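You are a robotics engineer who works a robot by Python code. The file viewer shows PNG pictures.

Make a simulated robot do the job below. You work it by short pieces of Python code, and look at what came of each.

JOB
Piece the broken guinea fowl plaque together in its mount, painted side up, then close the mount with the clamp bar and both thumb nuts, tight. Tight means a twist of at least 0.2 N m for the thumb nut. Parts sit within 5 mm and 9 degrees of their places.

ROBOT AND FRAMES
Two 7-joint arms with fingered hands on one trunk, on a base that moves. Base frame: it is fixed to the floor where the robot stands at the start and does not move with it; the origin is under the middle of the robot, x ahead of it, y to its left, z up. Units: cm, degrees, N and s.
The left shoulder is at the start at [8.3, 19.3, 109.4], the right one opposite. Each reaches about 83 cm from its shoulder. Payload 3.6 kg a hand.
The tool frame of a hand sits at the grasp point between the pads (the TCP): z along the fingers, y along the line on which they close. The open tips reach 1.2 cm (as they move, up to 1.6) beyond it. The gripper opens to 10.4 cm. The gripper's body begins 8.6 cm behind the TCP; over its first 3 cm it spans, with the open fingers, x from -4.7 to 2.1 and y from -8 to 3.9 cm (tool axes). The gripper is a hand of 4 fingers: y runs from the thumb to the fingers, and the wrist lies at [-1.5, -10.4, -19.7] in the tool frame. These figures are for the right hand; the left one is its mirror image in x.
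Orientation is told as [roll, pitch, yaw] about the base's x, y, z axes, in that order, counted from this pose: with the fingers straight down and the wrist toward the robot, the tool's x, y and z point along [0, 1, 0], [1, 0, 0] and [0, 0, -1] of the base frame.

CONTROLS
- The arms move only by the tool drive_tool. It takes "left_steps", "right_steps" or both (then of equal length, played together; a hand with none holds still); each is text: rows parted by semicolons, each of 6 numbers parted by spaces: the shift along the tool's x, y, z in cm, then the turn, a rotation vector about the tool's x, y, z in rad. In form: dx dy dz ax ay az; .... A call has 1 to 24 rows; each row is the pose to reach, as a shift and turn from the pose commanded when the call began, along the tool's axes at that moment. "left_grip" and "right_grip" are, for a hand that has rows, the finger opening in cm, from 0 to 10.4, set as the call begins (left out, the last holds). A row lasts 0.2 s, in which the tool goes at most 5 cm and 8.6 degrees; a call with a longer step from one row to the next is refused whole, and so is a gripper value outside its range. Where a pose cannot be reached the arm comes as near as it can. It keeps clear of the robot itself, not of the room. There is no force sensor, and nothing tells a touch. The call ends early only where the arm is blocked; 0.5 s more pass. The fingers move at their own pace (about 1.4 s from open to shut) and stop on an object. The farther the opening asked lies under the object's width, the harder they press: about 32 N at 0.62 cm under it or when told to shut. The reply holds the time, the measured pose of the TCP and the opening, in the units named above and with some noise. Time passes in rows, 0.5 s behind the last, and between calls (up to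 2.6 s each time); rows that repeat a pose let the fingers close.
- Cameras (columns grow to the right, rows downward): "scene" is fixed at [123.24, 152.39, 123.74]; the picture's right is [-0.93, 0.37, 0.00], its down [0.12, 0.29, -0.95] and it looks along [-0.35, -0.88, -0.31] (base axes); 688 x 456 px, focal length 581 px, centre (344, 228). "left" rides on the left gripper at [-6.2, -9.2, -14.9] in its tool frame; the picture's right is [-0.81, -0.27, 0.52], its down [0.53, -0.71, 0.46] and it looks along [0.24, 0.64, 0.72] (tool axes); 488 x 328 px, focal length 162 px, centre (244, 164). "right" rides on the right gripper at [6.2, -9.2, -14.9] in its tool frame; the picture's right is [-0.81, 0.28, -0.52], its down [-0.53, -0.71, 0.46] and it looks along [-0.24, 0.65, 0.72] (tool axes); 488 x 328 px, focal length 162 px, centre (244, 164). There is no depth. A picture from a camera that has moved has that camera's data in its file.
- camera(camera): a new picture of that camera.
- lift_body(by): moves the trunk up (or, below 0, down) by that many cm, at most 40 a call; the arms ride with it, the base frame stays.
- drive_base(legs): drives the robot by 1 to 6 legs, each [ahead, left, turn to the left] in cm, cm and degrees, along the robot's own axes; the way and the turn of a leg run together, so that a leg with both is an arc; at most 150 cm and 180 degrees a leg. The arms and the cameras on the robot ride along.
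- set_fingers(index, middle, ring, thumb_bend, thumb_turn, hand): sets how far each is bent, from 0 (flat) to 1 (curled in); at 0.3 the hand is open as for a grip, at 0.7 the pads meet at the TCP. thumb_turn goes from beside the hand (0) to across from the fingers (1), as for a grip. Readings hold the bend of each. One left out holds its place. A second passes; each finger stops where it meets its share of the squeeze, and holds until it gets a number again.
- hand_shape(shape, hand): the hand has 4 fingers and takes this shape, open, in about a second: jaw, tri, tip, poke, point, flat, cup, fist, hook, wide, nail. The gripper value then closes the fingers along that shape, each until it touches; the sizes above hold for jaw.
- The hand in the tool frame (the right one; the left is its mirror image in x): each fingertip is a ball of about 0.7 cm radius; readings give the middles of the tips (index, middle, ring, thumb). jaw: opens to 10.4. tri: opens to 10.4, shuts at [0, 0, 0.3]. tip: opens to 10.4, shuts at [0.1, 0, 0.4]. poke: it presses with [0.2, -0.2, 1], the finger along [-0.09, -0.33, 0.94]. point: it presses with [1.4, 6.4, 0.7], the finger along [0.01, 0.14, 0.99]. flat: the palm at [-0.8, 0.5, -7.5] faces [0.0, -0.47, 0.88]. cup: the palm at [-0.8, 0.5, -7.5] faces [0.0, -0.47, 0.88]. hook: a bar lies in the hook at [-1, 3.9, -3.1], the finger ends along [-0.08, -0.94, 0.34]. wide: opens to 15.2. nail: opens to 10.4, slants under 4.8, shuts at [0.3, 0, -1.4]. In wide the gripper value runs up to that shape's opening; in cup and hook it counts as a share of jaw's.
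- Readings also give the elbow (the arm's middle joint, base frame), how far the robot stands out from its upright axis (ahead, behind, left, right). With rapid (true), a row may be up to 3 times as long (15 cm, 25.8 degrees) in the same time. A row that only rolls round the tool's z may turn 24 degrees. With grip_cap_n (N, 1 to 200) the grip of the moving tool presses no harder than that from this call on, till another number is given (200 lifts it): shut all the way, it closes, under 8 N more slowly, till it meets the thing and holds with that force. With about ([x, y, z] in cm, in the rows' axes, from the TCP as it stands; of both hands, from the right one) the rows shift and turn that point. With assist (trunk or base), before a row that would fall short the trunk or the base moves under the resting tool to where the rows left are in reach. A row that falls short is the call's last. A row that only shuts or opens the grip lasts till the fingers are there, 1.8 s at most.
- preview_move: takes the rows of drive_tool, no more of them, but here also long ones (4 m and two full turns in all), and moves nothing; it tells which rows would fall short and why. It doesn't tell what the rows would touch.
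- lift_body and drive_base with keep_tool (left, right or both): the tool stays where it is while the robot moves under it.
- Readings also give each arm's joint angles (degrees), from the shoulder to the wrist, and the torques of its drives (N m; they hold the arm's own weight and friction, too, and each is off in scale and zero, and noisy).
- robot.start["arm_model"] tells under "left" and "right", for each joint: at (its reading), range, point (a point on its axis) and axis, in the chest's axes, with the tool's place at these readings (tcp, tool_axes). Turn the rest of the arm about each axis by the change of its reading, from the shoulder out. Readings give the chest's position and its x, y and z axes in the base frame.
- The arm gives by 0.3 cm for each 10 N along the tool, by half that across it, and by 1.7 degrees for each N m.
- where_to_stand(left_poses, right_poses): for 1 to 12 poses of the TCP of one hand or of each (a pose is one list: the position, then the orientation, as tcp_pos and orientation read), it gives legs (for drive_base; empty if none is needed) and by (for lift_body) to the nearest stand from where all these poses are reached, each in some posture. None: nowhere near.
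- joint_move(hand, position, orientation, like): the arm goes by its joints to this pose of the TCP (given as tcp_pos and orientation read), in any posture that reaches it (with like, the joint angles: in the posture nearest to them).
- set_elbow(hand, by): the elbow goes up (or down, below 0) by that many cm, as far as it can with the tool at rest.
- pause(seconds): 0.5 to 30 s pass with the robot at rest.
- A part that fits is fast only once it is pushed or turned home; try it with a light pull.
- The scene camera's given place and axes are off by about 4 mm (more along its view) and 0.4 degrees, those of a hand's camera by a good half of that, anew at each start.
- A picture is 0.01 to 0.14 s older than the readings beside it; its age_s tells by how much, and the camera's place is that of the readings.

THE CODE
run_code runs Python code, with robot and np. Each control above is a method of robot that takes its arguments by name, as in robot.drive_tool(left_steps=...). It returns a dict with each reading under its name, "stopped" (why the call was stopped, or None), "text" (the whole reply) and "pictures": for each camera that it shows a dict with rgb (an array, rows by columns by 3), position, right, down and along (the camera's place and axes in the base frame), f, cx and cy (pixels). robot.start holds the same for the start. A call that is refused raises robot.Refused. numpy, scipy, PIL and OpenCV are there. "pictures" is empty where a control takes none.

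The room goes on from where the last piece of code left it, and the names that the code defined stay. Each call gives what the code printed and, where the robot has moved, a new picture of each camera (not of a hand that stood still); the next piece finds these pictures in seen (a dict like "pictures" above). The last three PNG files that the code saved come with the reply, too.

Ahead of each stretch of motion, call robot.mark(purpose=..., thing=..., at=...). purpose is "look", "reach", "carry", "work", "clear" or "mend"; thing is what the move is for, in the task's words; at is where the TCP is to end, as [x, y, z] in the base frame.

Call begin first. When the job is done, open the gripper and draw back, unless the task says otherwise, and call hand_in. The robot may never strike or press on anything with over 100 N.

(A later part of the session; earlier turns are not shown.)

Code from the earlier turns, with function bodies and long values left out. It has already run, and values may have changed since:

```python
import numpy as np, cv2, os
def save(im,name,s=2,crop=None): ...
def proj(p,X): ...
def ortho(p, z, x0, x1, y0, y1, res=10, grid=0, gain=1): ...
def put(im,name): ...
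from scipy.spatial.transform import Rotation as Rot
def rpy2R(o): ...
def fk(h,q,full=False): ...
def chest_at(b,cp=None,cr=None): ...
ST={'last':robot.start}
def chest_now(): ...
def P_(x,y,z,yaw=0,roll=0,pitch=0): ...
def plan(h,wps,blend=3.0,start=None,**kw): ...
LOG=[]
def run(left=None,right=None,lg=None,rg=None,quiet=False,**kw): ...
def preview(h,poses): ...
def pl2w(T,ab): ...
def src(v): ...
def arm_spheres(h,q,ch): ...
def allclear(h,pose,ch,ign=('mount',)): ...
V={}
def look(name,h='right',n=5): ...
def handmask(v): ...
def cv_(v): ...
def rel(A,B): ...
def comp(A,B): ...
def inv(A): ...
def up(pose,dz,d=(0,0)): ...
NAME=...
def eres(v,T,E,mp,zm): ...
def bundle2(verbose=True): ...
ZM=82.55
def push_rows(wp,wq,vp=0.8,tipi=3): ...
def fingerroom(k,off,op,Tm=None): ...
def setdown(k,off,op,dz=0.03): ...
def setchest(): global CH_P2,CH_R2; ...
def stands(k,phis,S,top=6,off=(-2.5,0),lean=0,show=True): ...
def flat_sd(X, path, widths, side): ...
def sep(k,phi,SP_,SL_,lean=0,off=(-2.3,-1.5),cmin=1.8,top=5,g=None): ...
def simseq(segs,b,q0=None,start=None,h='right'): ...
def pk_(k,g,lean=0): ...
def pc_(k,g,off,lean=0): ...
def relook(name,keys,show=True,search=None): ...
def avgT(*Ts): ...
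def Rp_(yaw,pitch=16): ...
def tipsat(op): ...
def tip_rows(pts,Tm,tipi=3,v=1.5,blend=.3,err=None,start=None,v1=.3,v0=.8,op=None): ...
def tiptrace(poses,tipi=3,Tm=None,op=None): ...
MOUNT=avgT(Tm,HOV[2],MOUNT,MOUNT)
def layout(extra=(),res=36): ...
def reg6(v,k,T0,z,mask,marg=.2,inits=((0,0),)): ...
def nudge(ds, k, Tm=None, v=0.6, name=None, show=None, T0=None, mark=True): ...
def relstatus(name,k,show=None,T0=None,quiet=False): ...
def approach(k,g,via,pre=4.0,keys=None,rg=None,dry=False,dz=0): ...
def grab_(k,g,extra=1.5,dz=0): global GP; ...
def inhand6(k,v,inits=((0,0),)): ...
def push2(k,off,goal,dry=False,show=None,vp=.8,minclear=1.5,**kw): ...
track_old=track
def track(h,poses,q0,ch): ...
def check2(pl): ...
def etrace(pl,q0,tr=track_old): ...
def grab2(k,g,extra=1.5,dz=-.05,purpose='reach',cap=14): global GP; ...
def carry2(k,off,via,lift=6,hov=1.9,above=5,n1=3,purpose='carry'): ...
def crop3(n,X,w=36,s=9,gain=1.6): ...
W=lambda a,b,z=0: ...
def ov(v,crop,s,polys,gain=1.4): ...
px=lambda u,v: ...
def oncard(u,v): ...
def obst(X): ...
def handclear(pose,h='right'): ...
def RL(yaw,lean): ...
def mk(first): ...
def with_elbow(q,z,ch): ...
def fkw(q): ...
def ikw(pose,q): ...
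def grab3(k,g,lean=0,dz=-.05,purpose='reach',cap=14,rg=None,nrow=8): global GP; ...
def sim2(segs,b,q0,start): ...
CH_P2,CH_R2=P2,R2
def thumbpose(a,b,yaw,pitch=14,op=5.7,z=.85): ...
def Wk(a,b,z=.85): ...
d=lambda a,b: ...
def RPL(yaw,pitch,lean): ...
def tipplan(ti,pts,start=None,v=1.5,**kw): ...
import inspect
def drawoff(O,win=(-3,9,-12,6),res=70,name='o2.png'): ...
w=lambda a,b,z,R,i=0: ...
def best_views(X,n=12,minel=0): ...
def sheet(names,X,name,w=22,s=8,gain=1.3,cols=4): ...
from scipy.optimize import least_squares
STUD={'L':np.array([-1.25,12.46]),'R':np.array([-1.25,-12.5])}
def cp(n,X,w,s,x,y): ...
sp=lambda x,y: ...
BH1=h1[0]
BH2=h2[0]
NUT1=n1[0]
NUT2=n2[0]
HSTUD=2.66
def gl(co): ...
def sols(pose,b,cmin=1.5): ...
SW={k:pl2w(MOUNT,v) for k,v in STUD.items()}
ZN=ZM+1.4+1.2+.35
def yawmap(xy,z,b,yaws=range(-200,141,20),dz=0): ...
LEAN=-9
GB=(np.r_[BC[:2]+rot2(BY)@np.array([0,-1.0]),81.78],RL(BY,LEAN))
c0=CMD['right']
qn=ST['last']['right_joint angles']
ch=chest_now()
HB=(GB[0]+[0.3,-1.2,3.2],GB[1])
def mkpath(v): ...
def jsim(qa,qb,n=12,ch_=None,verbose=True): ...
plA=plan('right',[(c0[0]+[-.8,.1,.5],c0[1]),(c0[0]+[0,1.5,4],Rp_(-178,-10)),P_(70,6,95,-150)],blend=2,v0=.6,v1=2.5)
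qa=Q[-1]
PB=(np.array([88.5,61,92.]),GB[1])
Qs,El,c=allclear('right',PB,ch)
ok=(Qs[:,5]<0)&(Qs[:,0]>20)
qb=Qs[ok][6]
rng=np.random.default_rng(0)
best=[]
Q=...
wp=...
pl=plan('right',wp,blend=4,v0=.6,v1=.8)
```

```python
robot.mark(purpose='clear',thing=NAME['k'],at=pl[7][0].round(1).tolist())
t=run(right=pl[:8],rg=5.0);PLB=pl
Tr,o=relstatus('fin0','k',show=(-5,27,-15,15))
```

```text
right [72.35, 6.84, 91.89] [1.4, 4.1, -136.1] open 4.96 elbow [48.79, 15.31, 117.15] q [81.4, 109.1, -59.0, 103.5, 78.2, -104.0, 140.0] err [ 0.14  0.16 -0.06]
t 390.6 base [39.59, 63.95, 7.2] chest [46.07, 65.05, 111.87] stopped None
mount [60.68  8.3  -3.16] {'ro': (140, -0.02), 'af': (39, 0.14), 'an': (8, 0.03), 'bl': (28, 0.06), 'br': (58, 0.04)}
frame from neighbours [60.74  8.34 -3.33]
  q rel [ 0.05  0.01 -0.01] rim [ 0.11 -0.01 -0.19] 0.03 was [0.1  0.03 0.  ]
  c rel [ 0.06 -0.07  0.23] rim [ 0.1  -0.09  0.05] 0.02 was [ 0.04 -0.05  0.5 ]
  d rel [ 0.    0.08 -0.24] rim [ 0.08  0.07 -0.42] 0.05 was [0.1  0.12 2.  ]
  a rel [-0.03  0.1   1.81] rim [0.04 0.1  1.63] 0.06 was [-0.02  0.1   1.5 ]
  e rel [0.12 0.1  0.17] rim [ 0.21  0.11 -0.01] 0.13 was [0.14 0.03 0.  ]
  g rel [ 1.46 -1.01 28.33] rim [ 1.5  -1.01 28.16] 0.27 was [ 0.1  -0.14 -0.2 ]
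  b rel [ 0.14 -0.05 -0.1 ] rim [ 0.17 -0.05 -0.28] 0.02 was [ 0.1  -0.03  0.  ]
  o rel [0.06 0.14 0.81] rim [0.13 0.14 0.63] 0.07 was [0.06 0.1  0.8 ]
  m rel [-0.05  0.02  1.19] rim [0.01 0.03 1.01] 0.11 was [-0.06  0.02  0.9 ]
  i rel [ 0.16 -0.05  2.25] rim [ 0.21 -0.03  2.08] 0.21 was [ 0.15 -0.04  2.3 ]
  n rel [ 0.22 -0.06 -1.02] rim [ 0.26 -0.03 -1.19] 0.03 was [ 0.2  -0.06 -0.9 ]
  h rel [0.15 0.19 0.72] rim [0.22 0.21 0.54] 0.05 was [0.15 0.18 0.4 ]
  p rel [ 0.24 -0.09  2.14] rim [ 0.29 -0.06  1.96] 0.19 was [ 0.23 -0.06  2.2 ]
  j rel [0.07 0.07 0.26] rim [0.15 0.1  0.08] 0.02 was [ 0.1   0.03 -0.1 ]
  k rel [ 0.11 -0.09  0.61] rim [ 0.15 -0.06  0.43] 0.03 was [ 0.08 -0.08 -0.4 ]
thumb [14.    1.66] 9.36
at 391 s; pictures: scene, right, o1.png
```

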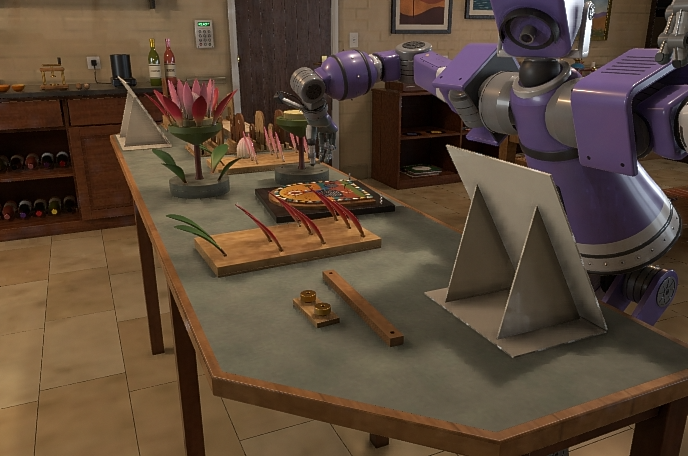

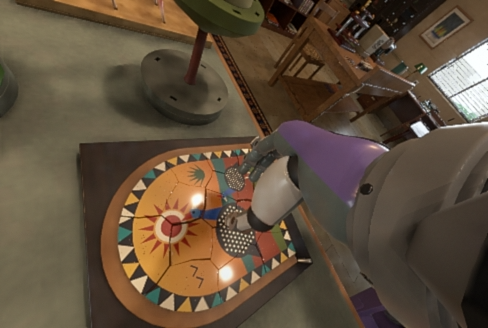

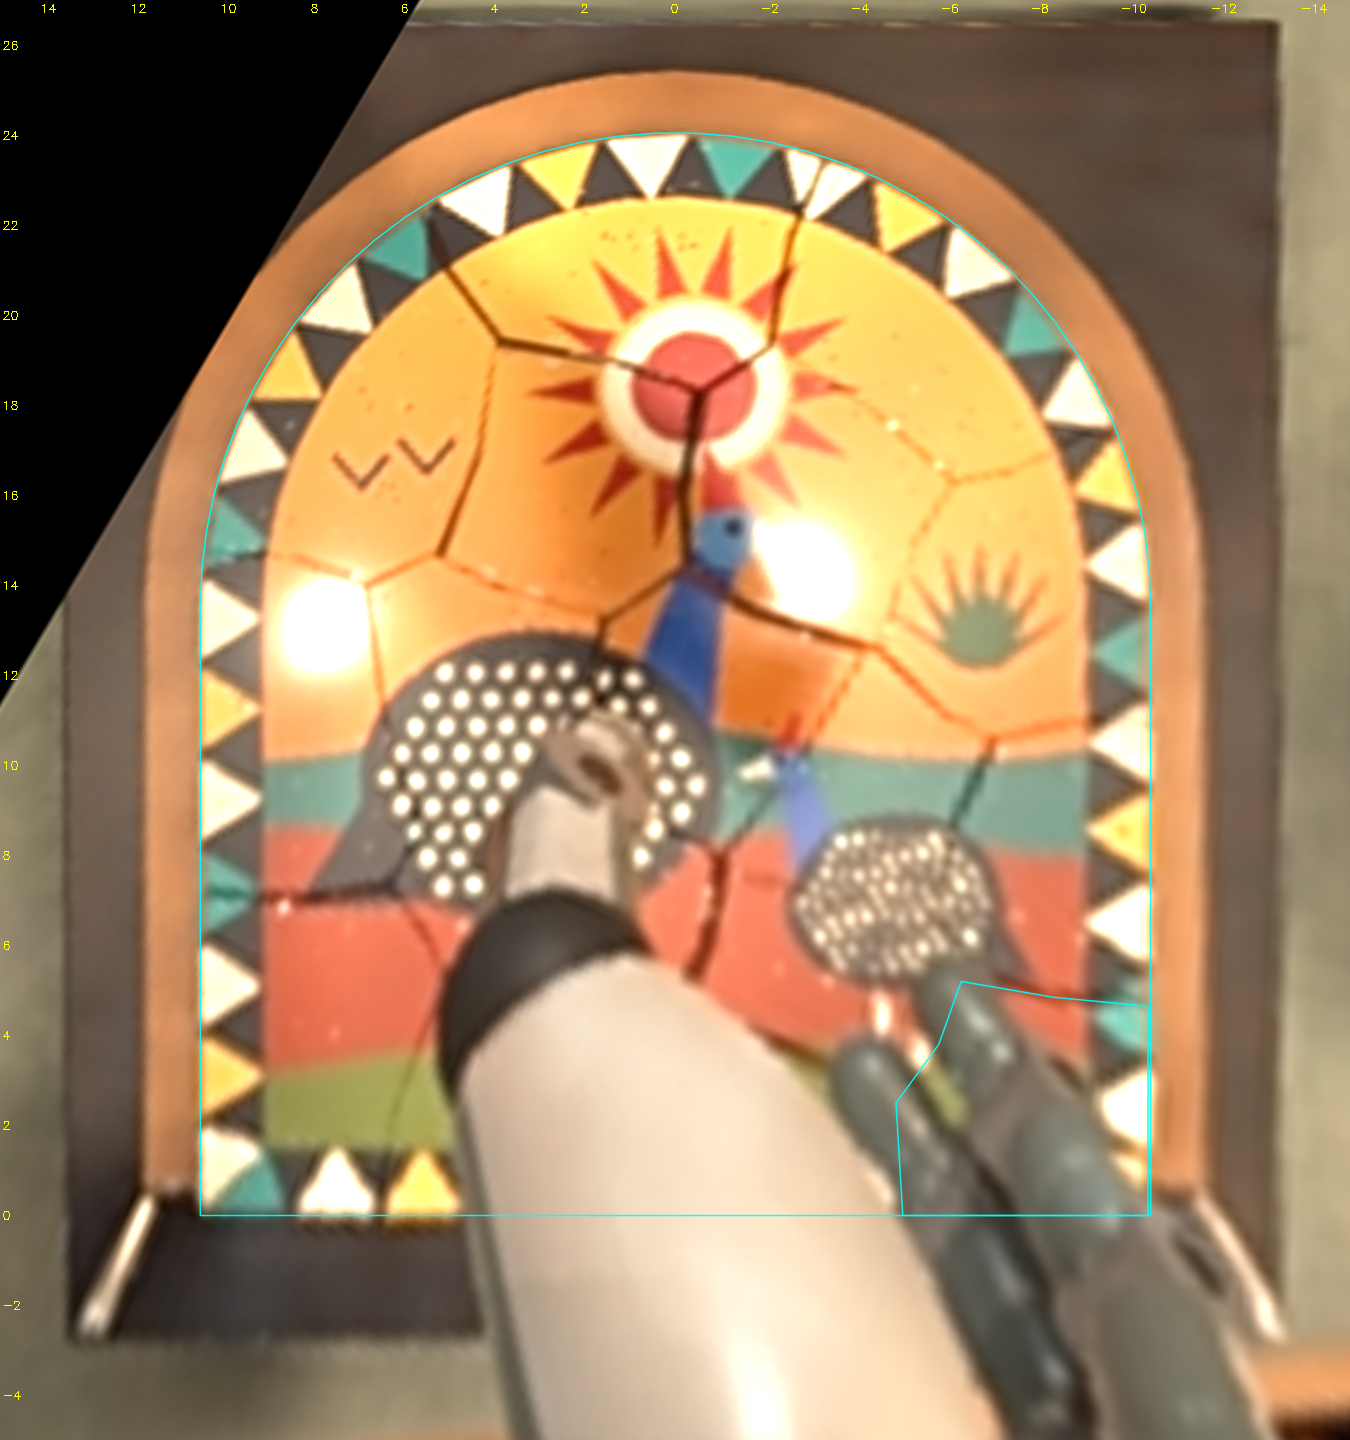

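```python
pl=plan('right',wp[2:],blend=4,v0=2.0,v1=.8);print(len(pl));qn=ST['last']['right_joint angles'];ch=chest_now()
i1=[i for i,p in enumerate(pl) if p[0][1]>54][0];print(i1,pl[i1][0],check2(pl[:i1+1]),preview('right',pl[:i1+1]).split('\n')[0])
robot.mark(purpose='reach',thing='clamp bar',at=GB[0].round(1).tolist())
t=run(right=pl[:i1+1]);PLB=pl[i1+1:]
qn=ST['last']['right_joint angles'];ch=chest_now();print(check2(PLB));etrace(PLB,qn)
look('bar0');
```

```text
24
ikerr 0.03 {'table': 13.4, 'mount': 9.8, 'A': 13.0, 'B': 16.4, 'petals': 6.1, 'card': 11.1} [118.  56. -81. 130.  55. -85.  86.] min|q6| 85.0
ikerr 0.05 {'table': 13.4, 'mount': 9.8, 'A': 13.0, 'B': 16.4, 'petals': 6.1, 'card': 11.1} [123.  56. -88. 130.  56. -82.  88.] min|q6| 82.0
18 [90.83 55.67 93.17] 6.1 every row is in reach
right [90.74, 55.46, 93.21] [7.3, 0.1, -3.3] open 4.96 elbow [72.78, 24.55, 107.53] q [109.9, 55.3, -72.4, 130.2, 53.6, -88.8, 83.6] err [-0.09 -0.21  0.04]
t 395.7 base [39.59, 63.95, 7.2] chest [46.07, 65.03, 111.87] stopped None
ikerr 0.01 {'table': 5.8, 'mount': 16.4, 'A': 32.8, 'B': 32.2, 'petals': 6.1, 'card': 3.5} [108.  34. -88. 124.  39. -87.  99.] min|q6| 87.0
ikerr 0.0 {'table': 5.8, 'mount': 14.5, 'A': 32.8, 'B': 32.4, 'petals': 4.2, 'card': 3.5} [102.  34. -82. 124.  37. -91.  95.] min|q6| 89.0
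3.5
   0 [90. 60. 91.] [108.  49. -75. 130.  50. -89.  87.] [ 75.  27. 106.] (9.8, 'petals', 4) 0.0
   3 [88. 67. 86.] [103.  35. -81. 125.  38. -91.  95.] [ 78.  34. 102.] (4.8, 'petals', 4) 0.0
   4 [88. 68. 85.] [102.  34. -82. 124.  37. -91.  95.] [ 78.  35. 102.] (4.2, 'petals', 4) 0.0
at 396 s; pictures: scene, right
```

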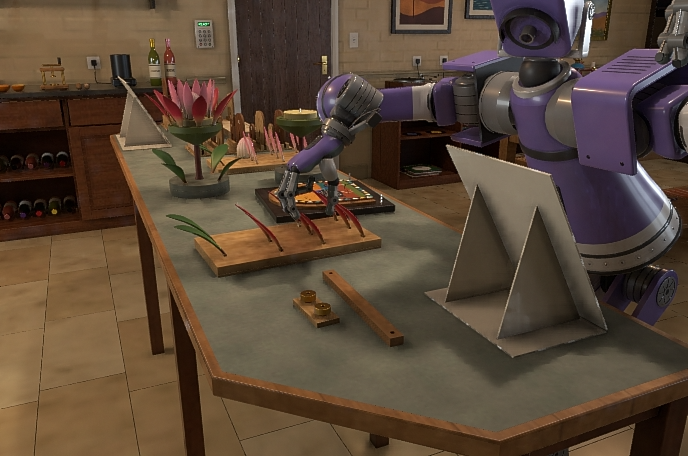

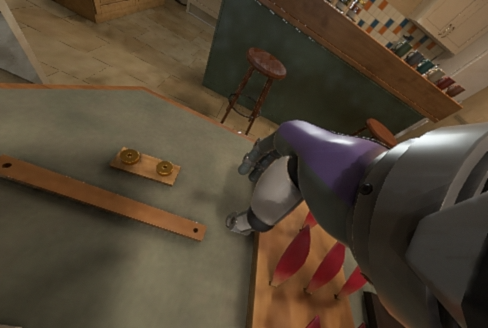

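```python
def findhole(v,X,zs=None,r=.75,res=40,dark=True,show=False):
    # dark blob centre on the plane z=X[2], near X
    vc=cv_(v);im=ortho(vc,X[2],X[0]-r,X[0]+r,X[1]-r,X[1]+r,res).astype(float);g=im[...,0]
    bg=np.percentile(g,75);wt=np.clip((bg*.8-g)/(bg*.35),0,1);n=g.shape[0];I,J=np.mgrid[:g.shape[0],:g.shape[1]]
    c=np.array([n/2,n/2])
    for it in range(5):
        m=wt*(np.hypot(I-c[0],J-c[1])<.6*res);c=np.array([(m*I).sum(),(m*J).sum()])/m.sum()
    return np.array([X[0]+r-c[0]/res,X[1]+r-c[1]/res,X[2]]),2*np.sqrt(m.sum()/np.pi)/res
for X in(BH1,BH2): print(X.round(2),findhole(V['bar0'],X))
put(ortho(cv_(V['bar0']),81.88,84,98,54,86,35,2,1.4),'o1.png')
pl=plan('right',[(np.array([89,62,90.]),GB[1]),(GB[0]+[0.1,-.4,3],GB[1]),GB],blend=2,v0=2,v1=.5,acc=1.2);print(len(pl),check2(pl));etrace(pl,qn)
```

```text
[88.04 57.86 81.9 ] (array([88.04, 57.83, 81.9 ]), np.float64(0.6622326012735351))
[87.62 82.81 81.88] (array([87.4 , 82.83, 81.88]), np.float64(0.772444096906257))
ikerr 0.01 {'table': 2.6, 'mount': 15.7, 'A': 31.5, 'B': 31.5, 'petals': 4.3, 'card': 2.7} [105.  31. -92. 122.  34. -86. 101.] min|q6| 86.0
ikerr 0.01 {'table': 2.6, 'mount': 13.7, 'A': 31.4, 'B': 31.7, 'petals': 2.8, 'card': 2.7} [ 99.  31. -85. 122.  32. -89.  97.] min|q6| 89.0
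8 2.7
   0 [90. 58. 92.] [109.  52. -74. 130.  52. -89.  85.] [ 74.  26. 107.] (10.9, 'petals', 4) 0.0
   3 [88. 66. 87.] [104.  38. -80. 127.  40. -91.  93.] [ 77.  32. 103.] (5.7, 'petals', 4) 0.0
   6 [88. 69. 83.] [100.  31. -85. 122.  33. -89.  97.] [ 78.  36. 101.] (3.0, 'petals', 4) 0.0
   7 [88. 69. 82.] [ 99.  31. -85. 122.  32. -89.  97.] [ 78.  36. 100.] (2.8, 'petals', 4) 0.0
at 396 s; pictures: o1.png
```

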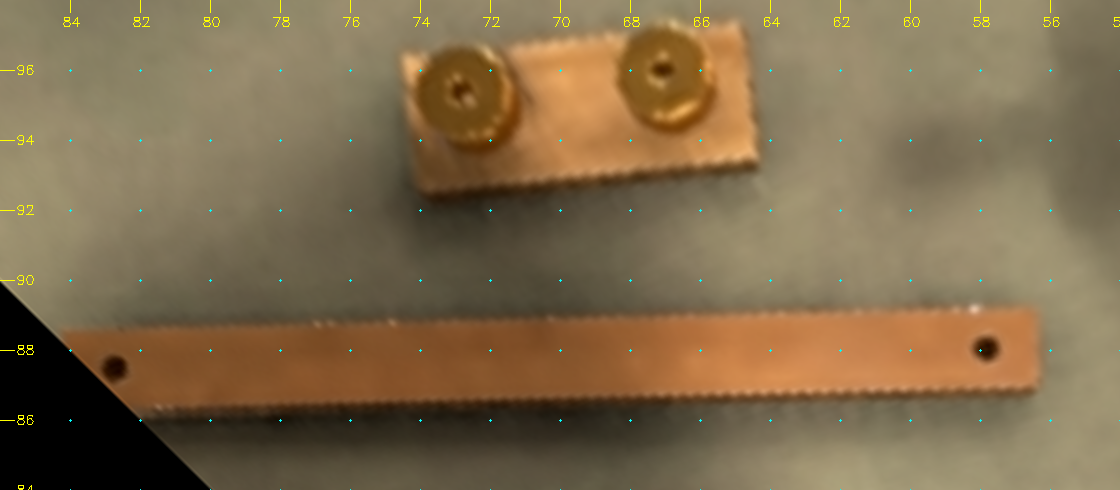

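```python
GB=(np.array([87.85,69.35,81.72]),RL(1.2,LEAN))
pl=plan('right',[(np.array([89,62,90.]),GB[1]),(GB[0]+[0.1,-.4,3],GB[1]),GB],blend=2,v0=2,v1=.5,acc=1.2)
print(preview('right',pl).split('\n')[0])
run(right=pl,rg=4.6)
look('barpre')
run(right=[GB]*8,rg=0,grip_cap_n=18)
t=ST['last'];print(t['right_opening'],t['right_fingertips'],t['right_bend'])
v=look('barg');print(findhole(v,BH1),findhole(v,BH2),findhole(V['barpre'],BH1),findhole(V['barpre'],BH2))
save(np.clip(src(v)*1.6,0,255).astype(np.uint8),'o1.png',4,(80,90,400,310))
```

```text
every row is in reach
right [87.85, 69.46, 81.85] [8.9, 0.0, 1.0] open 4.53 elbow [77.75, 35.76, 100.25] q [100.2, 31.1, -85.9, 121.8, 32.5, -88.8, 97.3] err [0.   0.11 0.13]
t 397.8 base [39.59, 63.95, 7.2] chest [46.24, 64.98, 111.68] stopped None
right [87.84, 69.49, 81.85] [8.9, 0.0, 1.0] open 1.79 elbow [77.75, 35.76, 100.25] q [100.2, 31.1, -85.9, 121.8, 32.5, -88.8, 97.4] err [-0.01  0.14  0.13]
t 400.8 base [39.59, 63.95, 7.2] chest [46.25, 64.99, 111.68] stopped None
1.79 [[0.83, 1.4, 0.37], [-0.88, 1.52, 0.3], [-2.48, -0.37, -6.51], [-0.02, -1.78, 0.28]] [0.64, 0.65, 1.0, 0.62, 1.0]
(array([87.8 , 57.92, 81.9 ]), np.float64(0.692651363838465)) (array([87.28, 82.86, 81.88]), np.float64(0.6870978078897381)) (array([88.24, 57.89, 81.9 ]), np.float64(0.9275206066881105)) (array([87.56, 82.93, 81.88]), np.float64(0.6941588783427439))
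at 401 s; pictures: scene, right, o1.png
```

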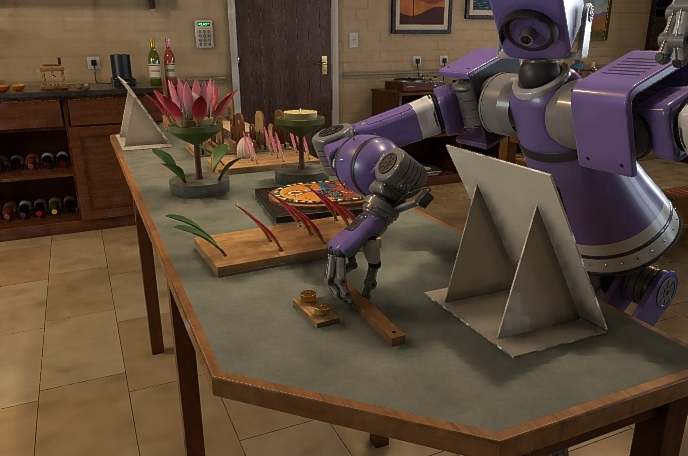

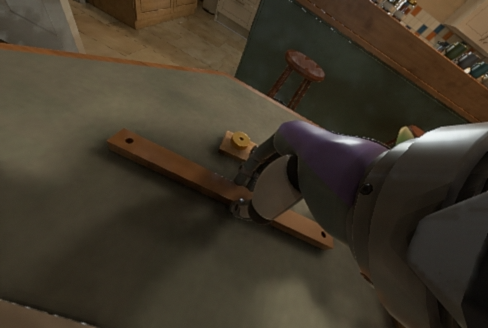

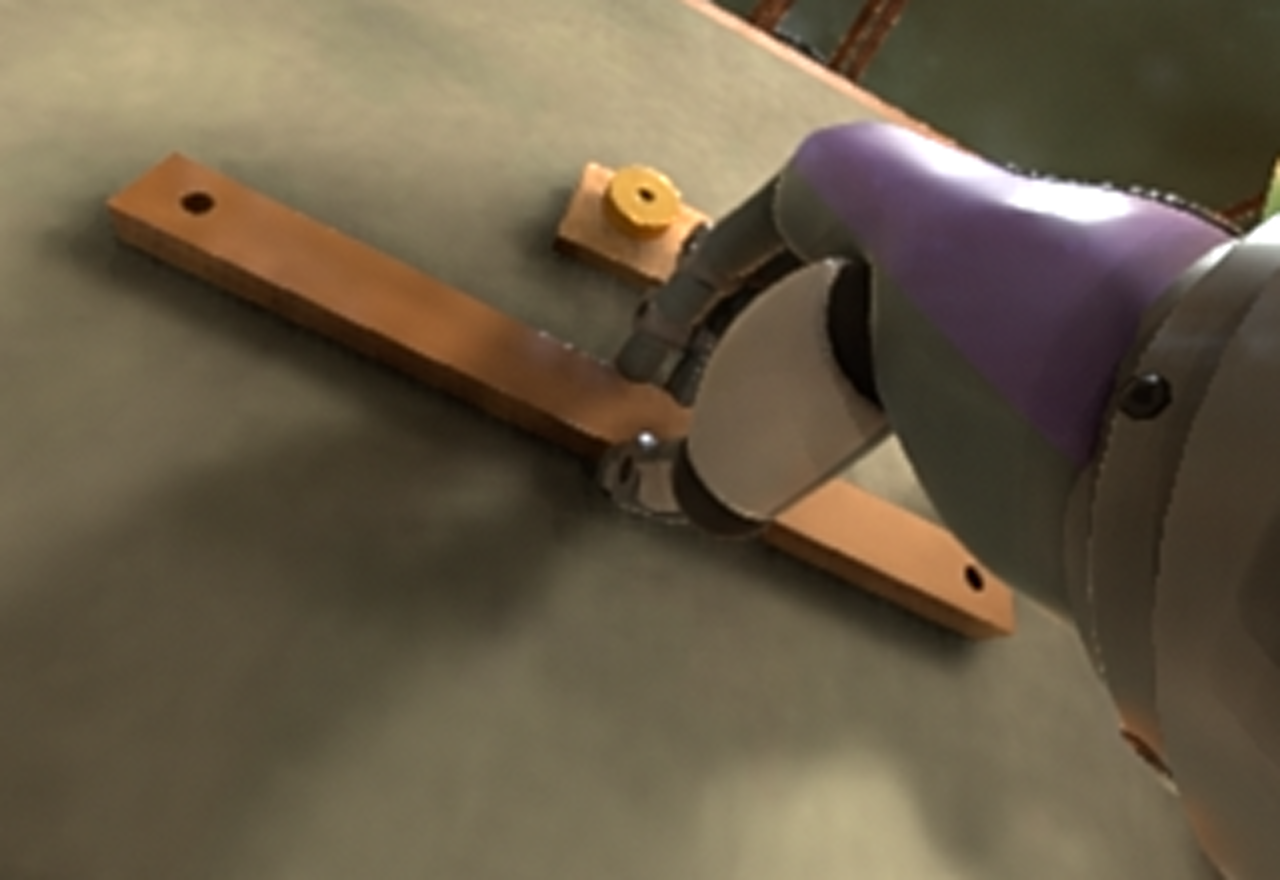

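```python
from scipy.ndimage import map_coordinates,gaussian_filter
BL,BW,BT,BHH=27.95,2.3,1.4,12.48
def pose6(x): return (np.array(x[:3]),Rot.from_euler('xyz',x[3:6],degrees=True).as_matrix())
def bar_edges(W=None,T=None,L=None):
    W=W or BW;T=T or BT;L=L or BL;E=[]
    for y in np.arange(-13.4,13.41,.3):
        E+=[((-W/2,y,0),(0,1,0),'tr'),((W/2,y,0),(0,1,0),'tf'),((-W/2,y,-T),(0,1,0),'br')]
    for x in np.arange(-.8,.81,.2): E+=[((x,L/2,0),(1,0,0),'el'),((x,-L/2,0),(1,0,0),'er')]
    return np.array([e[0] for e in E]),np.array([e[1] for e in E]),np.array([e[2] for e in E])
def holepx(v,uv,Xw,r=.62):
    vc=cv_(v);h,d=findhole(v,Xw);return proj(vc,h),d
def fitbar(v,x0,free=None,dims=False,show=None,prior=None,quiet=False):
    vc=cv_(v);hm=cv2.dilate(handmask(v),np.ones((5,5),np.uint8));im=gaussian_filter(src(v).astype(float),(.5,.5,0));lg=np.log(im+8)
    x=np.r_[x0[:6],BW,BT,BL].astype(float);free=list(range(6)) if free is None else list(free)
    if dims: free+=[6,7,8]
    for rad in(3.5,2,1.5):
        P,D,K=bar_edges(*x[6:9]);p,R=pose6(x);uv=proj(vc,p+P@R.T);d=proj(vc,p+(P+.1*D)@R.T)-uv;d/=np.linalg.norm(d,axis=1)[:,None];n=np.c_[-d[:,1],d[:,0]]
        s_=np.arange(-rad-1,rad+1.01,.1);pts=uv[:,None]+s_[None,:,None]*n[:,None];prof=np.stack([map_coordinates(im[...,c],[pts[...,1]-.5,pts[...,0]-.5],order=3,mode='nearest') for c in range(3)],-1)
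        g=np.linalg.norm(prof[:,10:]-prof[:,:-10],axis=-1)[:,5:-5];ss=s_[10:-10];j=g.argmax(1);off=ss[j];gm=g.max(1)
        ok=(j>0)&(j<len(ss)-1)&(gm>4)&(uv[:,0]>3)&(uv[:,0]<485)&(uv[:,1]>3)&(uv[:,1]<325);ok&=hm[np.clip(uv[:,1].astype(int),0,327),np.clip(uv[:,0].astype(int),0,487)]==0
        tg=uv+off[:,None]*n;H=[]
        for sg in(1,-1):
            Xh=p+R@np.array([0,sg*BHH,0]);h,dd=findhole(v,Xh,r=.75 if sg>0 else .65);H.append(proj(vc,h))
        def rs(z):
            y=x.copy();y[free]=z;P2=bar_edges(*y[6:9])[0];p2,R2=pose6(y)
            r=((proj(vc,p2+P2@R2.T)-tg)*n).sum(1)[ok]*.35
            rh=np.concatenate([proj(vc,p2+R2@np.array([0,sg*BHH,0]))-h for sg,h in zip((1,-1),H)])*2
            return np.r_[r,rh,[] if prior is None else prior(y)]
        sol=least_squares(rs,x[free],loss='soft_l1',f_scale=.15);x[free]=sol.x
    r=sol.fun[:ok.sum()]/.35
    if not quiet: print('bar',x.round(2),{str(k):(int((K[ok]==k).sum()),round(float(np.median(r[K[ok]==k])),2),round(float(np.std(r[K[ok]==k])),2)) for k in set(K[ok])},'holes',(sol.fun[ok.sum():ok.sum()+4]/2).round(2))
    if show:
        p,R=pose6(x);box=lambda z:[p+R@np.array([a*x[6]/2,b*x[8]/2,z]) for a,b in((1,1),(1,-1),(-1,-1),(-1,1))];cir=lambda sg:[p+R@np.array([.375*np.cos(t_),sg*BHH+.375*np.sin(t_),0]) for t_ in np.arange(0,6.28,.3)]
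        put(ov(vc,(80,90,400,310),4,[box(0),box(-x[7])[2:],cir(1),cir(-1)],1.6),show)
    return x
x0=[87.55,70.39,81.88,0,0,1.2]
xa=fitbar(V['barg'],x0,free=[0,1,5],dims=True);xb=fitbar(V['barg'],x0,free=range(6),dims=True);xc=fitbar(V['barg'],x0,show='o1.png')
for n_ in('bar0','barpre'): fitbar(V[n_],[87.83,70.33,81.88,0,0,1.2],dims=True)
```

```text
bar [87.54 70.39 81.88  0.    0.    1.23  2.28  1.45 27.93] {'er': (3, 0.21, 0.05), 'tf': (46, 0.0, 0.33), 'el': (9, 0.08, 0.09), 'br': (63, 0.01, 0.21), 'tr': (64, -0.0, 0.14)} holes [ 0.    0.03 -0.07 -0.01]
bar [87.53 70.34 81.9   0.28  0.73  1.4   2.29  1.41 27.9 ] {'er': (3, 0.21, 0.05), 'tf': (46, 0.0, 0.29), 'el': (9, 0.0, 0.09), 'br': (63, 0.02, 0.21), 'tr': (64, -0.0, 0.13)} holes [-0.01  0.01 -0.02  0.01]
bar [87.54 70.38 81.89  0.04  0.91  1.26  2.3   1.4  27.95] {'er': (3, 0.4, 0.08), 'tf': (46, 0.0, 0.32), 'el': (9, -0.1, 0.06), 'br': (63, 0.01, 0.2), 'tr': (64, -0.0, 0.14)} holes [ 0.01  0.03 -0.03 -0.  ]
bar [ 87.52  70.4   82.78  -1.22 -28.82   1.7    2.24   0.01  27.8 ] {'tf': (89, 0.01, 0.23), 'br': (84, 0.0, 0.13), 'tr': (84, -0.0, 0.13), 'er': (9, 0.1, 0.23)} holes [ 0.03 -2.59 -0.01  0.04]
bar [87.78 70.52 81.9  -0.58 -0.17  0.79  2.3   1.43 27.95] {'er': (2, 0.83, 0.01), 'tf': (47, 0.1, 0.28), 'el': (9, 0.08, 0.05), 'br': (61, 0.02, 0.28), 'tr': (71, -0.0, 0.13)} holes [-0.06  0.1  -0.09  1.08]
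at 401 s; pictures: o1.png
```

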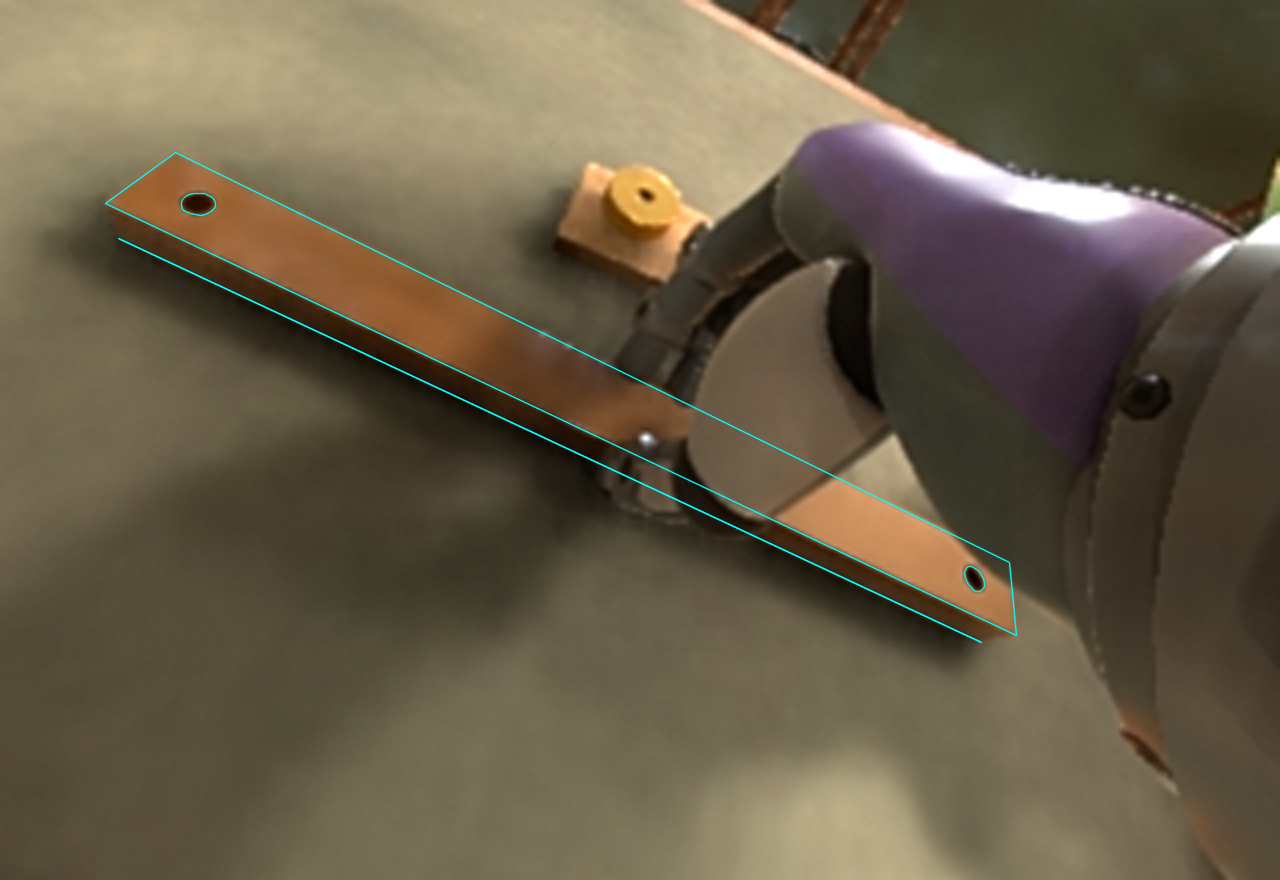

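```python
BW,BT,BL=2.28,1.43,27.93
XG=fitbar(V['barg'],x0);INB=rel(V['barg']['tool'],pose6(XG)) if False else None
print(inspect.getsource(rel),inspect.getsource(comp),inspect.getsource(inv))
INB=comp(inv(V['barg']['tool']),pose6([*XG[:3],0,0,XG[5]]));print(INB[0],Rot.from_matrix(INB[1]).as_euler('xyz',degrees=True))
def bar_target(h,da=0,db=0,dyaw=0,tilt=0,roll=0,Tm=None):
    Tm=MOUNT if Tm is None else Tm;c=(STUD['L']+STUD['R'])/2+[da,db]
    return pose6([*pl2w(Tm,c),ZM+h+BT,tilt,roll,Tm[2]+dyaw])
def barclear(pl_):
    mn={};Pb=np.array([[0,y,-.7] for y in np.linspace(-13,13,14)])
    for ps in pl_:
        p,R=comp(ps,INB)
        for k,d in obst(p+Pb@R.T).items(): mn[k]=min(mn.get(k,99),round(float(d.min()-1.4),1))
    return mn
HOVB=comp(bar_target(HSTUD+3.0),inv(INB));print(HOVB[0])
qn=ST['last']['right_joint angles'];ch=chest_now()
wp=[(GB[0]+[.1,-.3,2],GB[1]),(np.array([88.5,66,88.]),GB[1]),(np.array([88,59,96.]),GB[1]),(np.array([80,36,97.]),HOVB[1]),(np.array([68,16,95.]),HOVB[1]),up(HOVB,1.5),HOVB]
pl=plan('right',wp,blend=4,v=4.2,v0=.6,v1=.6,acc=1.2);print(len(pl),check2(pl),barclear(pl[3:]));etrace(pl,qn)
```

```text
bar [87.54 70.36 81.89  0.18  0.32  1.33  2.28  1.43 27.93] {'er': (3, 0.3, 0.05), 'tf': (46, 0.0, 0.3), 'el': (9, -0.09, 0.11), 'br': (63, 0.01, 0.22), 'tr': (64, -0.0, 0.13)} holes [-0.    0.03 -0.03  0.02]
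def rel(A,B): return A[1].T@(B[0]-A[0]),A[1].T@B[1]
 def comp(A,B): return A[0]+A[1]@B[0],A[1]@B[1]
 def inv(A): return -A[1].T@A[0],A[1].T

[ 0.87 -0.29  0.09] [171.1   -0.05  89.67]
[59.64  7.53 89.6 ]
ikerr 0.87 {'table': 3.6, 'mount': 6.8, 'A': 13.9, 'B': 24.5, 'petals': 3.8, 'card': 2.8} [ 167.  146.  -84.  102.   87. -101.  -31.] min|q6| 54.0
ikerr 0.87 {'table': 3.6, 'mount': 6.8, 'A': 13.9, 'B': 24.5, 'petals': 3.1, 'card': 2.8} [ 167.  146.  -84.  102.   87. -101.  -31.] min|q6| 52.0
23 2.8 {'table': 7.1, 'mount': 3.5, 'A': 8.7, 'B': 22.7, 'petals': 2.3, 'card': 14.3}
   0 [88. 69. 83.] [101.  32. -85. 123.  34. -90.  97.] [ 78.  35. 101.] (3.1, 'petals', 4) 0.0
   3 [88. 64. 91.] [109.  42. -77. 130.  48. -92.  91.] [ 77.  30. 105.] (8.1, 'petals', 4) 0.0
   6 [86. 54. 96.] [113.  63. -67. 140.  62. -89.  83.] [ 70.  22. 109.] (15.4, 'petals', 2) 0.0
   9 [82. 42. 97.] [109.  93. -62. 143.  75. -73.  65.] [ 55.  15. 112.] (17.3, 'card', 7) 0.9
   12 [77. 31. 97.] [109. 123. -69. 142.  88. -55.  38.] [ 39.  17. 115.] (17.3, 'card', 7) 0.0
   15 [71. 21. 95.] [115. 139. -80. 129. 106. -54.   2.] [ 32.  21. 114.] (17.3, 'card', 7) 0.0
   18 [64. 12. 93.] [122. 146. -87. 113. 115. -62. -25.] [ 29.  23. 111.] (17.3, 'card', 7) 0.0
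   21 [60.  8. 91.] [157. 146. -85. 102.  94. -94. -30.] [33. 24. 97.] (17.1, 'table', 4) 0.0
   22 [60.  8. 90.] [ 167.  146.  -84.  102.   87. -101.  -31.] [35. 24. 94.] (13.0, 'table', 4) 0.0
at 401 s; pictures: none, as the robot has not moved
```

```python
setchest()
SEAT=comp(bar_target(1.2),inv(INB))
for b in[(39.6,64,7.2),(38,63,-5),(36,62,-12),(34,60,-12),(38,66,-15)]:
    print(b)
    Qs,El,c=allclear('right',SEAT,chest_at(b,CH_P2,CH_R2));ok=(Qs[:,5]<0)&(Qs[:,0]>20)&(c>1.5)
    for q,e,c_ in list(zip(Qs[ok],El[ok],c[ok]))[::3]: print('  ',q.round(),e.round(),round(c_,1))
print([ (round(t['time']),t['robot x, y, heading'],np.round(t['right_tcp_pos']).tolist(),round(t['right_orientation'][2]),np.round(t['right_joint angles']).tolist()) for t in LOG if t['right_tcp_pos'][1]<22 and t['right_tcp_pos'][0]<70 and abs(t['right_orientation'][2])<45][::3])
```

```text
[  6.74   0.2  111.68] 32.269342837393026
(39.6, 64, 7.2)
   [  26.  128. -100.  100. -115.  -60. -134.] [ 55.  20. 127.] 5.4
   [  47.  131. -104.  100. -132.  -48. -125.] [ 48.  20. 128.] 5.4
   [  66.  134. -106.  100. -155.  -40. -108.] [ 42.  21. 127.] 5.4
   [ 105.  143. -104.  100.  141.  -44.  -58.] [ 31.  22. 117.] 5.4
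   [ 146.   54.   96.  100.  -84.  -97. -140.] [ 68.  21. 117.] 5.4
(38, 63, -5)
   [  25.  132.  -74.  107. -125.  -42. -126.] [ 45.  18. 129.] 5.4
   [  46.  129.  -79.  107. -150.  -31. -107.] [ 39.  18. 128.] 5.4
   [100. 127. -95. 107. 132. -37. -44.] [ 27.  18. 117.] 5.4
   [ 122.  129. -102.  107.  114.  -50.  -32.] [ 25.  19. 110.] 5.4
   [ 143.  132. -106.  107.  101.  -64.  -27.] [ 25.  20. 103.] 5.4
   [ 162.  136. -108.  107.   90.  -79.  -26.] [27. 21. 97.] 5.4
   [ 163.   38.  108.  107.  -93.  -75. -139.] [ 61.  20. 125.] 5.4
   [ 136.   31.  105.  107.  -77.  -99. -137.] [ 68.  23. 116.] 5.4
(36, 62, -12)
   [  20.  132.  -56.  109. -129.  -32. -119.] [ 40.  16. 129.] 5.4
   [ 64. 118. -70. 109. 152. -25. -53.] [ 29.  15. 122.] 5.4
   [ 95. 115. -86. 109. 123. -35. -31.] [ 25.  15. 116.] 5.4
   [ 128.  117. -104.  109.  106.  -49.  -22.] [ 23.  16. 109.] 5.4
   [ 155.  122. -117.  109.   94.  -64.  -18.] [ 23.  17. 102.] 5.4
   [ 151.   23.  116.  109.  -84.  -80. -136.] [ 61.  22. 123.] 5.4
   [ 165.   30.  121.  109.  -94.  -65. -136.] [ 56.  20. 127.] 5.4
   [ 123.   14.  102.  109.  -64. -109. -128.] [ 67.  25. 110.] 5.4
   [ 137.   17.  109.  109.  -75.  -95. -133.] [ 65.  24. 117.] 5.4
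(34, 60, -12)
   [  22.  131.  -52.  113. -131.  -25. -117.] [ 38.  14. 129.] 5.4
   [ 59. 118. -64. 113. 149. -20. -47.] [ 28.  12. 122.] 5.4
   [ 91. 114. -82. 113. 118. -32. -23.] [ 24.  12. 116.] 5.4
   [ 127.  114. -104.  113.  102.  -47.  -15.] [ 22.  13. 109.] 5.4
   [ 156.  120. -120.  113.   91.  -62.  -13.] [ 22.  14. 102.] 5.4
   [ 150.   18.  117.  113.  -81.  -80. -135.] [ 61.  22. 123.] 5.4
   [ 164.   25.  123.  113.  -90.  -64. -137.] [ 56.  20. 127.] 5.4
   [ 122.    8.  102.  113.  -62. -109. -126.] [ 66.  26. 110.] 5.4
   [ 136.   12.  110.  113.  -72.  -95. -132.] [ 65.  24. 117.] 5.4
(38, 66, -15)
   [  22.  127.  -53.  100. -145.  -34. -106.] [ 39.  19. 127.] 5.4
   [ 69. 113. -69. 100. 147. -33. -53.] [ 29.  18. 119.] 5.4
   [104. 111. -90. 100. 123. -43. -36.] [ 26.  18. 113.] 5.4
   [ 140.  113. -111.  100.  107.  -56.  -29.] [ 25.  19. 107.] 5.4
   [ 145.   24.  114.  100.  -83.  -86. -131.] [ 62.  24. 120.] 5.4
   [ 158.   30.  120.  100.  -94.  -71. -132.] [ 57.  23. 125.] 5.4
   [  27.   42.   53.  100.   69. -103.  -30.] [35. 24. 89.] 5.4
   [ 127.   18.  104.  100.  -68. -104. -127.] [ 66.  26. 112.] 5.4
   [ 140.   22.  112.  100.  -80.  -90. -131.] [ 63.  25. 118.] 5.4
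[(2, [0.19, 0.14, -0.2], [47.0, -11.0, 104.0], 0, [116.0, 38.0, -51.0, 126.0, -114.0, 115.0, -108.0]), (93, [12.31, 43.92, 9.9], [69.0, 16.0, 84.0], -8, [114.0, 78.0, -98.0, 112.0, 48.0, -57.0, 67.0]), (195, [41.67, 65.26, 11.9], [68.0, 4.0, 85.0], 21, [134.0, 137.0, -108.0, 70.0, 142.0, -70.0, -91.0]), (209, [41.67, 65.26, 11.9], [65.0, -0.0, 84.0], -3, [116.0, 137.0, -107.0, 80.0, 132.0, -48.0, -63.0]), (294, [37.02, 62.15, -3.1], [62.0, 16.0, 86.0], 3, [109.0, 128.0, -100.0, 119.0, 121.0, -39.0, -30.0]), (299, [37.02, 62.15, -3.1], [65.0, 17.0, 85.0], 17, [118.0, 129.0, -108.0, 124.0, 116.0, -30.0, -49.0])]
at 401 s; pictures: none, as the robot has not moved
```

```python
print(' '*24+''.join('%3d'%(y//10) for y in range(-200,141,20)))
for b in[(37.5,64,-6),(37.5,66,-6),(37.5,68,-6),(38,68,-8),(36,68,-3)]:
    for k in'LR': print('%-22s'%str(b),k,yawmap(SW[k],ZN,b))
    print('%-22s'%'', 'N',yawmap(NUT1,82.8,b));print('%-22s'%'', 'N',yawmap(NUT2,82.8,b))
print(robot.start['stands out'],robot.start['left_elbow'],robot.start['right_elbow'])
print([(round(t['time']),t['stands out']) for t in LOG[::25]])
v=look('Lx','left');save(np.clip(src(v)*1.3,0,255).astype(np.uint8),'o1.png',2)
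save(np.clip(src(V['fin0'])*1.5,0,255).astype(np.uint8),'o2.png',2)
```

```text
-20-18-16-14-12-10 -8 -6 -4 -2  0  2  4  6  8 10 12 14
(37.5, 64, -6)         L 17  5  2  1  .  .  .  .  .  .  . 18 16 14 18 22 22 20 
(37.5, 64, -6)         R  x  x 23 25 30 32 33 34 35 30 26 24 21 18  .  .  .  x 
                       N  .  .  .  .  .  .  .  9 19 18 17 17 15 13 13 22  .  . 
                       N  .  .  .  .  .  .  .  . 12 17 19 18 17 18 20 19  .  . 
(37.5, 66, -6)         L 18  9  3  1  .  .  .  .  .  . 22 19 16 12 17 21 22 20 
(37.5, 66, -6)         R  x  x 22 26 29 33 34 35 36 32 26 25 26  .  .  .  .  . 
                       N  .  .  .  .  .  .  5 11 18 18 17 17 14 13 13 23 23  . 
                       N  .  .  .  .  .  .  .  . 16 17 18 17 17 18 18 21  .  . 
(37.5, 68, -6)         L 18 17  6  4 11  .  .  .  .  0 28 25 15 12 17 21 21 19 
(37.5, 68, -6)         R  x  x 24 27 31 33 35 35 35 34 33 27  .  .  .  .  .  . 
                       N  .  .  .  .  .  .  8 12 17 17 17 15 14 13 13 23 24  . 
                       N  .  .  .  .  .  .  .  6 16 17 18 17 17 17 18 21  .  . 
(38, 68, -8)           L 15 12  4  3  9  .  .  .  .  0 28 24 13 12 17 21 20 18 
(38, 68, -8)           R  x  x 24 25 31 32 34 34 34 32 33 29  .  .  .  .  .  . 
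                       N  .  .  .  .  .  .  6 11 18 18 17 17 14 13 13 23 22  . 
                       N  .  .  .  .  .  .  .  5 16 17 18 17 17 17 18 21  .  . 
(36, 68, -3)           L 18 18 11  5 14  .  .  .  .  0 27 24 15 12 16 21 23 21 
(36, 68, -3)           R  .  x 24 27 31 33 34 36 37 36 35 29  .  .  .  .  .  . 
                       N  .  .  .  .  .  . 10 13 17 17 17 15 14 13 13 25 28  . 
                       N  .  .  .  .  .  .  .  4 15 17 17 17 17 17 18 23  .  . 
[54.5, 27.9, 56.9, 44.2] [9.86, 49.68, 116.13] [34.44, -36.82, 108.34]
[(2, [54.5, 27.9, 66.9, 44.2]), (62, [70.9, 27.7, 55.9, 46.9]), (124, [41.6, 27.3, 56.0, 56.9]), (173, [41.6, 27.4, 56.0, 69.7]), (230, [41.6, 27.5, 56.0, 63.2]), (294, [41.6, 27.3, 56.0, 60.2]), (351, [53.8, 27.6, 56.0, 30.8])]
at 401 s; pictures: o1.png, o2.png
```

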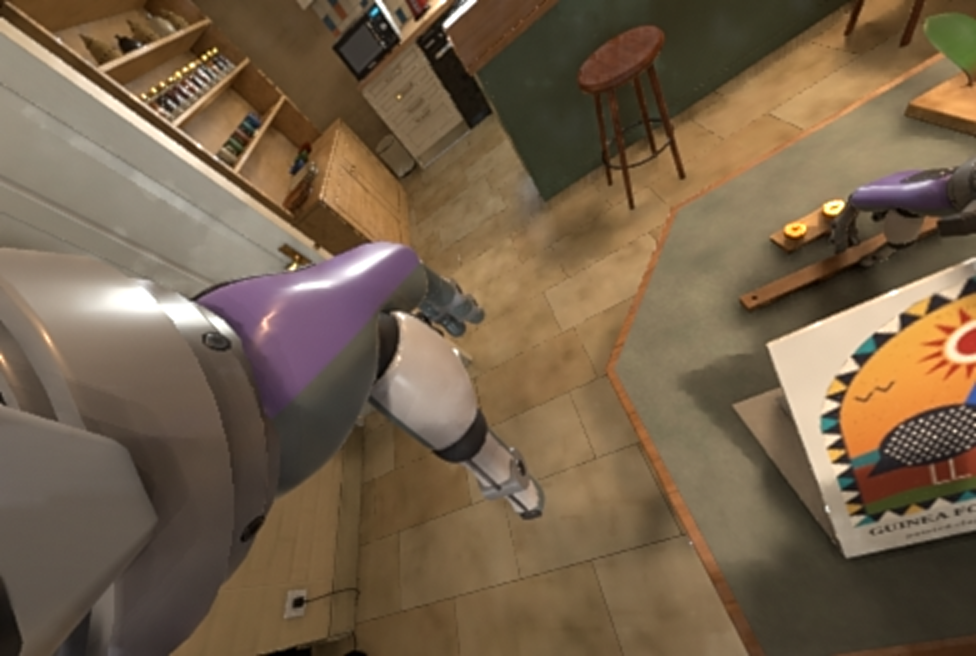

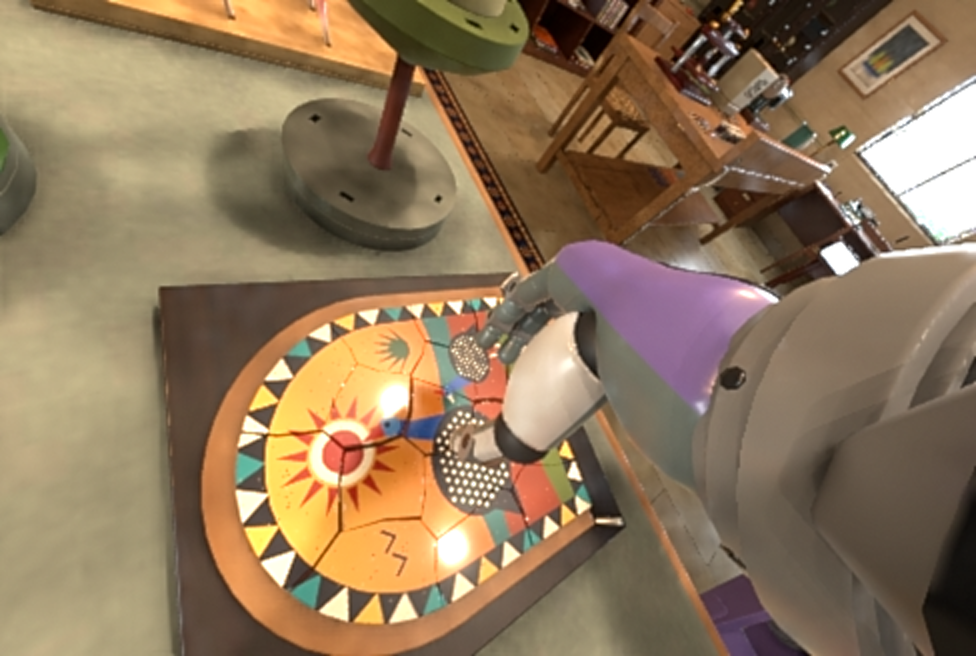

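```python
wp=[(GB[0]+[.1,-.3,2],GB[1]),(np.array([88.7,66,88.]),GB[1]),(np.array([89.5,60.5,97.]),GB[1])]
pl=plan('right',wp,blend=2,v=3.6,v0=.6,v1=1.2,acc=1.0);print(len(pl),check2(pl),barclear(pl[3:]),preview('right',pl).split('\n')[0])
robot.mark(purpose='carry',thing='clamp bar',at=SEAT[0].round(1).tolist())
run(right=pl)
def barlook(name,show='o1.png'):
    global INB
    v=look(name);p,R=comp(v['tool'],INB);x=fitbar(v,np.r_[p,Rot.from_matrix(R).as_euler('xyz',degrees=True)],show=show)
    I=comp(inv(v['tool']),pose6(x));print('in hand',I[0].round(2),'change',(I[0]-INB[0]).round(2),Rot.from_matrix(INB[1].T@I[1]).as_euler('xyz',degrees=True).round(2),ST['last']['right_opening'],ST['last']['right_fingertips']);return x,I
x,I=barlook('bar1')
```

```text
ikerr 0.01 {'table': 3.5, 'mount': 14.8, 'A': 34.1, 'B': 32.1, 'petals': 3.8, 'card': 2.8} [121.  49. -77. 129.  61. -89.  87.] min|q6| 88.0
ikerr 0.02 {'table': 3.5, 'mount': 14.1, 'A': 34.1, 'B': 32.4, 'petals': 3.1, 'card': 2.8} [115.  47. -70. 129.  59. -93.  85.] min|q6| 89.0
8 2.8 {'table': 7.0, 'mount': 26.8, 'A': 61.6, 'B': 53.1, 'petals': 2.8, 'card': 14.1} every row is in reach
right [89.47, 60.46, 97.12] [8.9, 0.0, 1.0] open 1.78 elbow [75.55, 28.24, 109.13] q [115.9, 47.2, -70.4, 129.3, 59.4, -93.1, 85.2] err [-0.03 -0.04  0.12]
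t 402.8 base [39.59, 63.95, 7.2] chest [46.2, 65.03, 111.62] stopped None
bar [89.24 61.43 97.19 -2.84  1.34  0.86  2.28  1.43 27.93] {'er': (1, 1.06, 0.0), 'tf': (44, 0.11, 0.28), 'el': (9, 0.08, 0.11), 'br': (61, -0.03, 0.3), 'tr': (64, 0.01, 0.16)} holes [-0.01 -0.01 -0.07  1.7 ]
in hand [ 0.97 -0.21  0.08] change [ 0.1   0.08 -0.01] [-2.84  1.34 -0.47] 1.78 [[0.83, 1.4, 0.37], [-0.88, 1.52, 0.3], [-2.52, -0.45, -6.6], [-0.02, -1.78, 0.28]]
at 403 s; pictures: scene, right, o1.png
```

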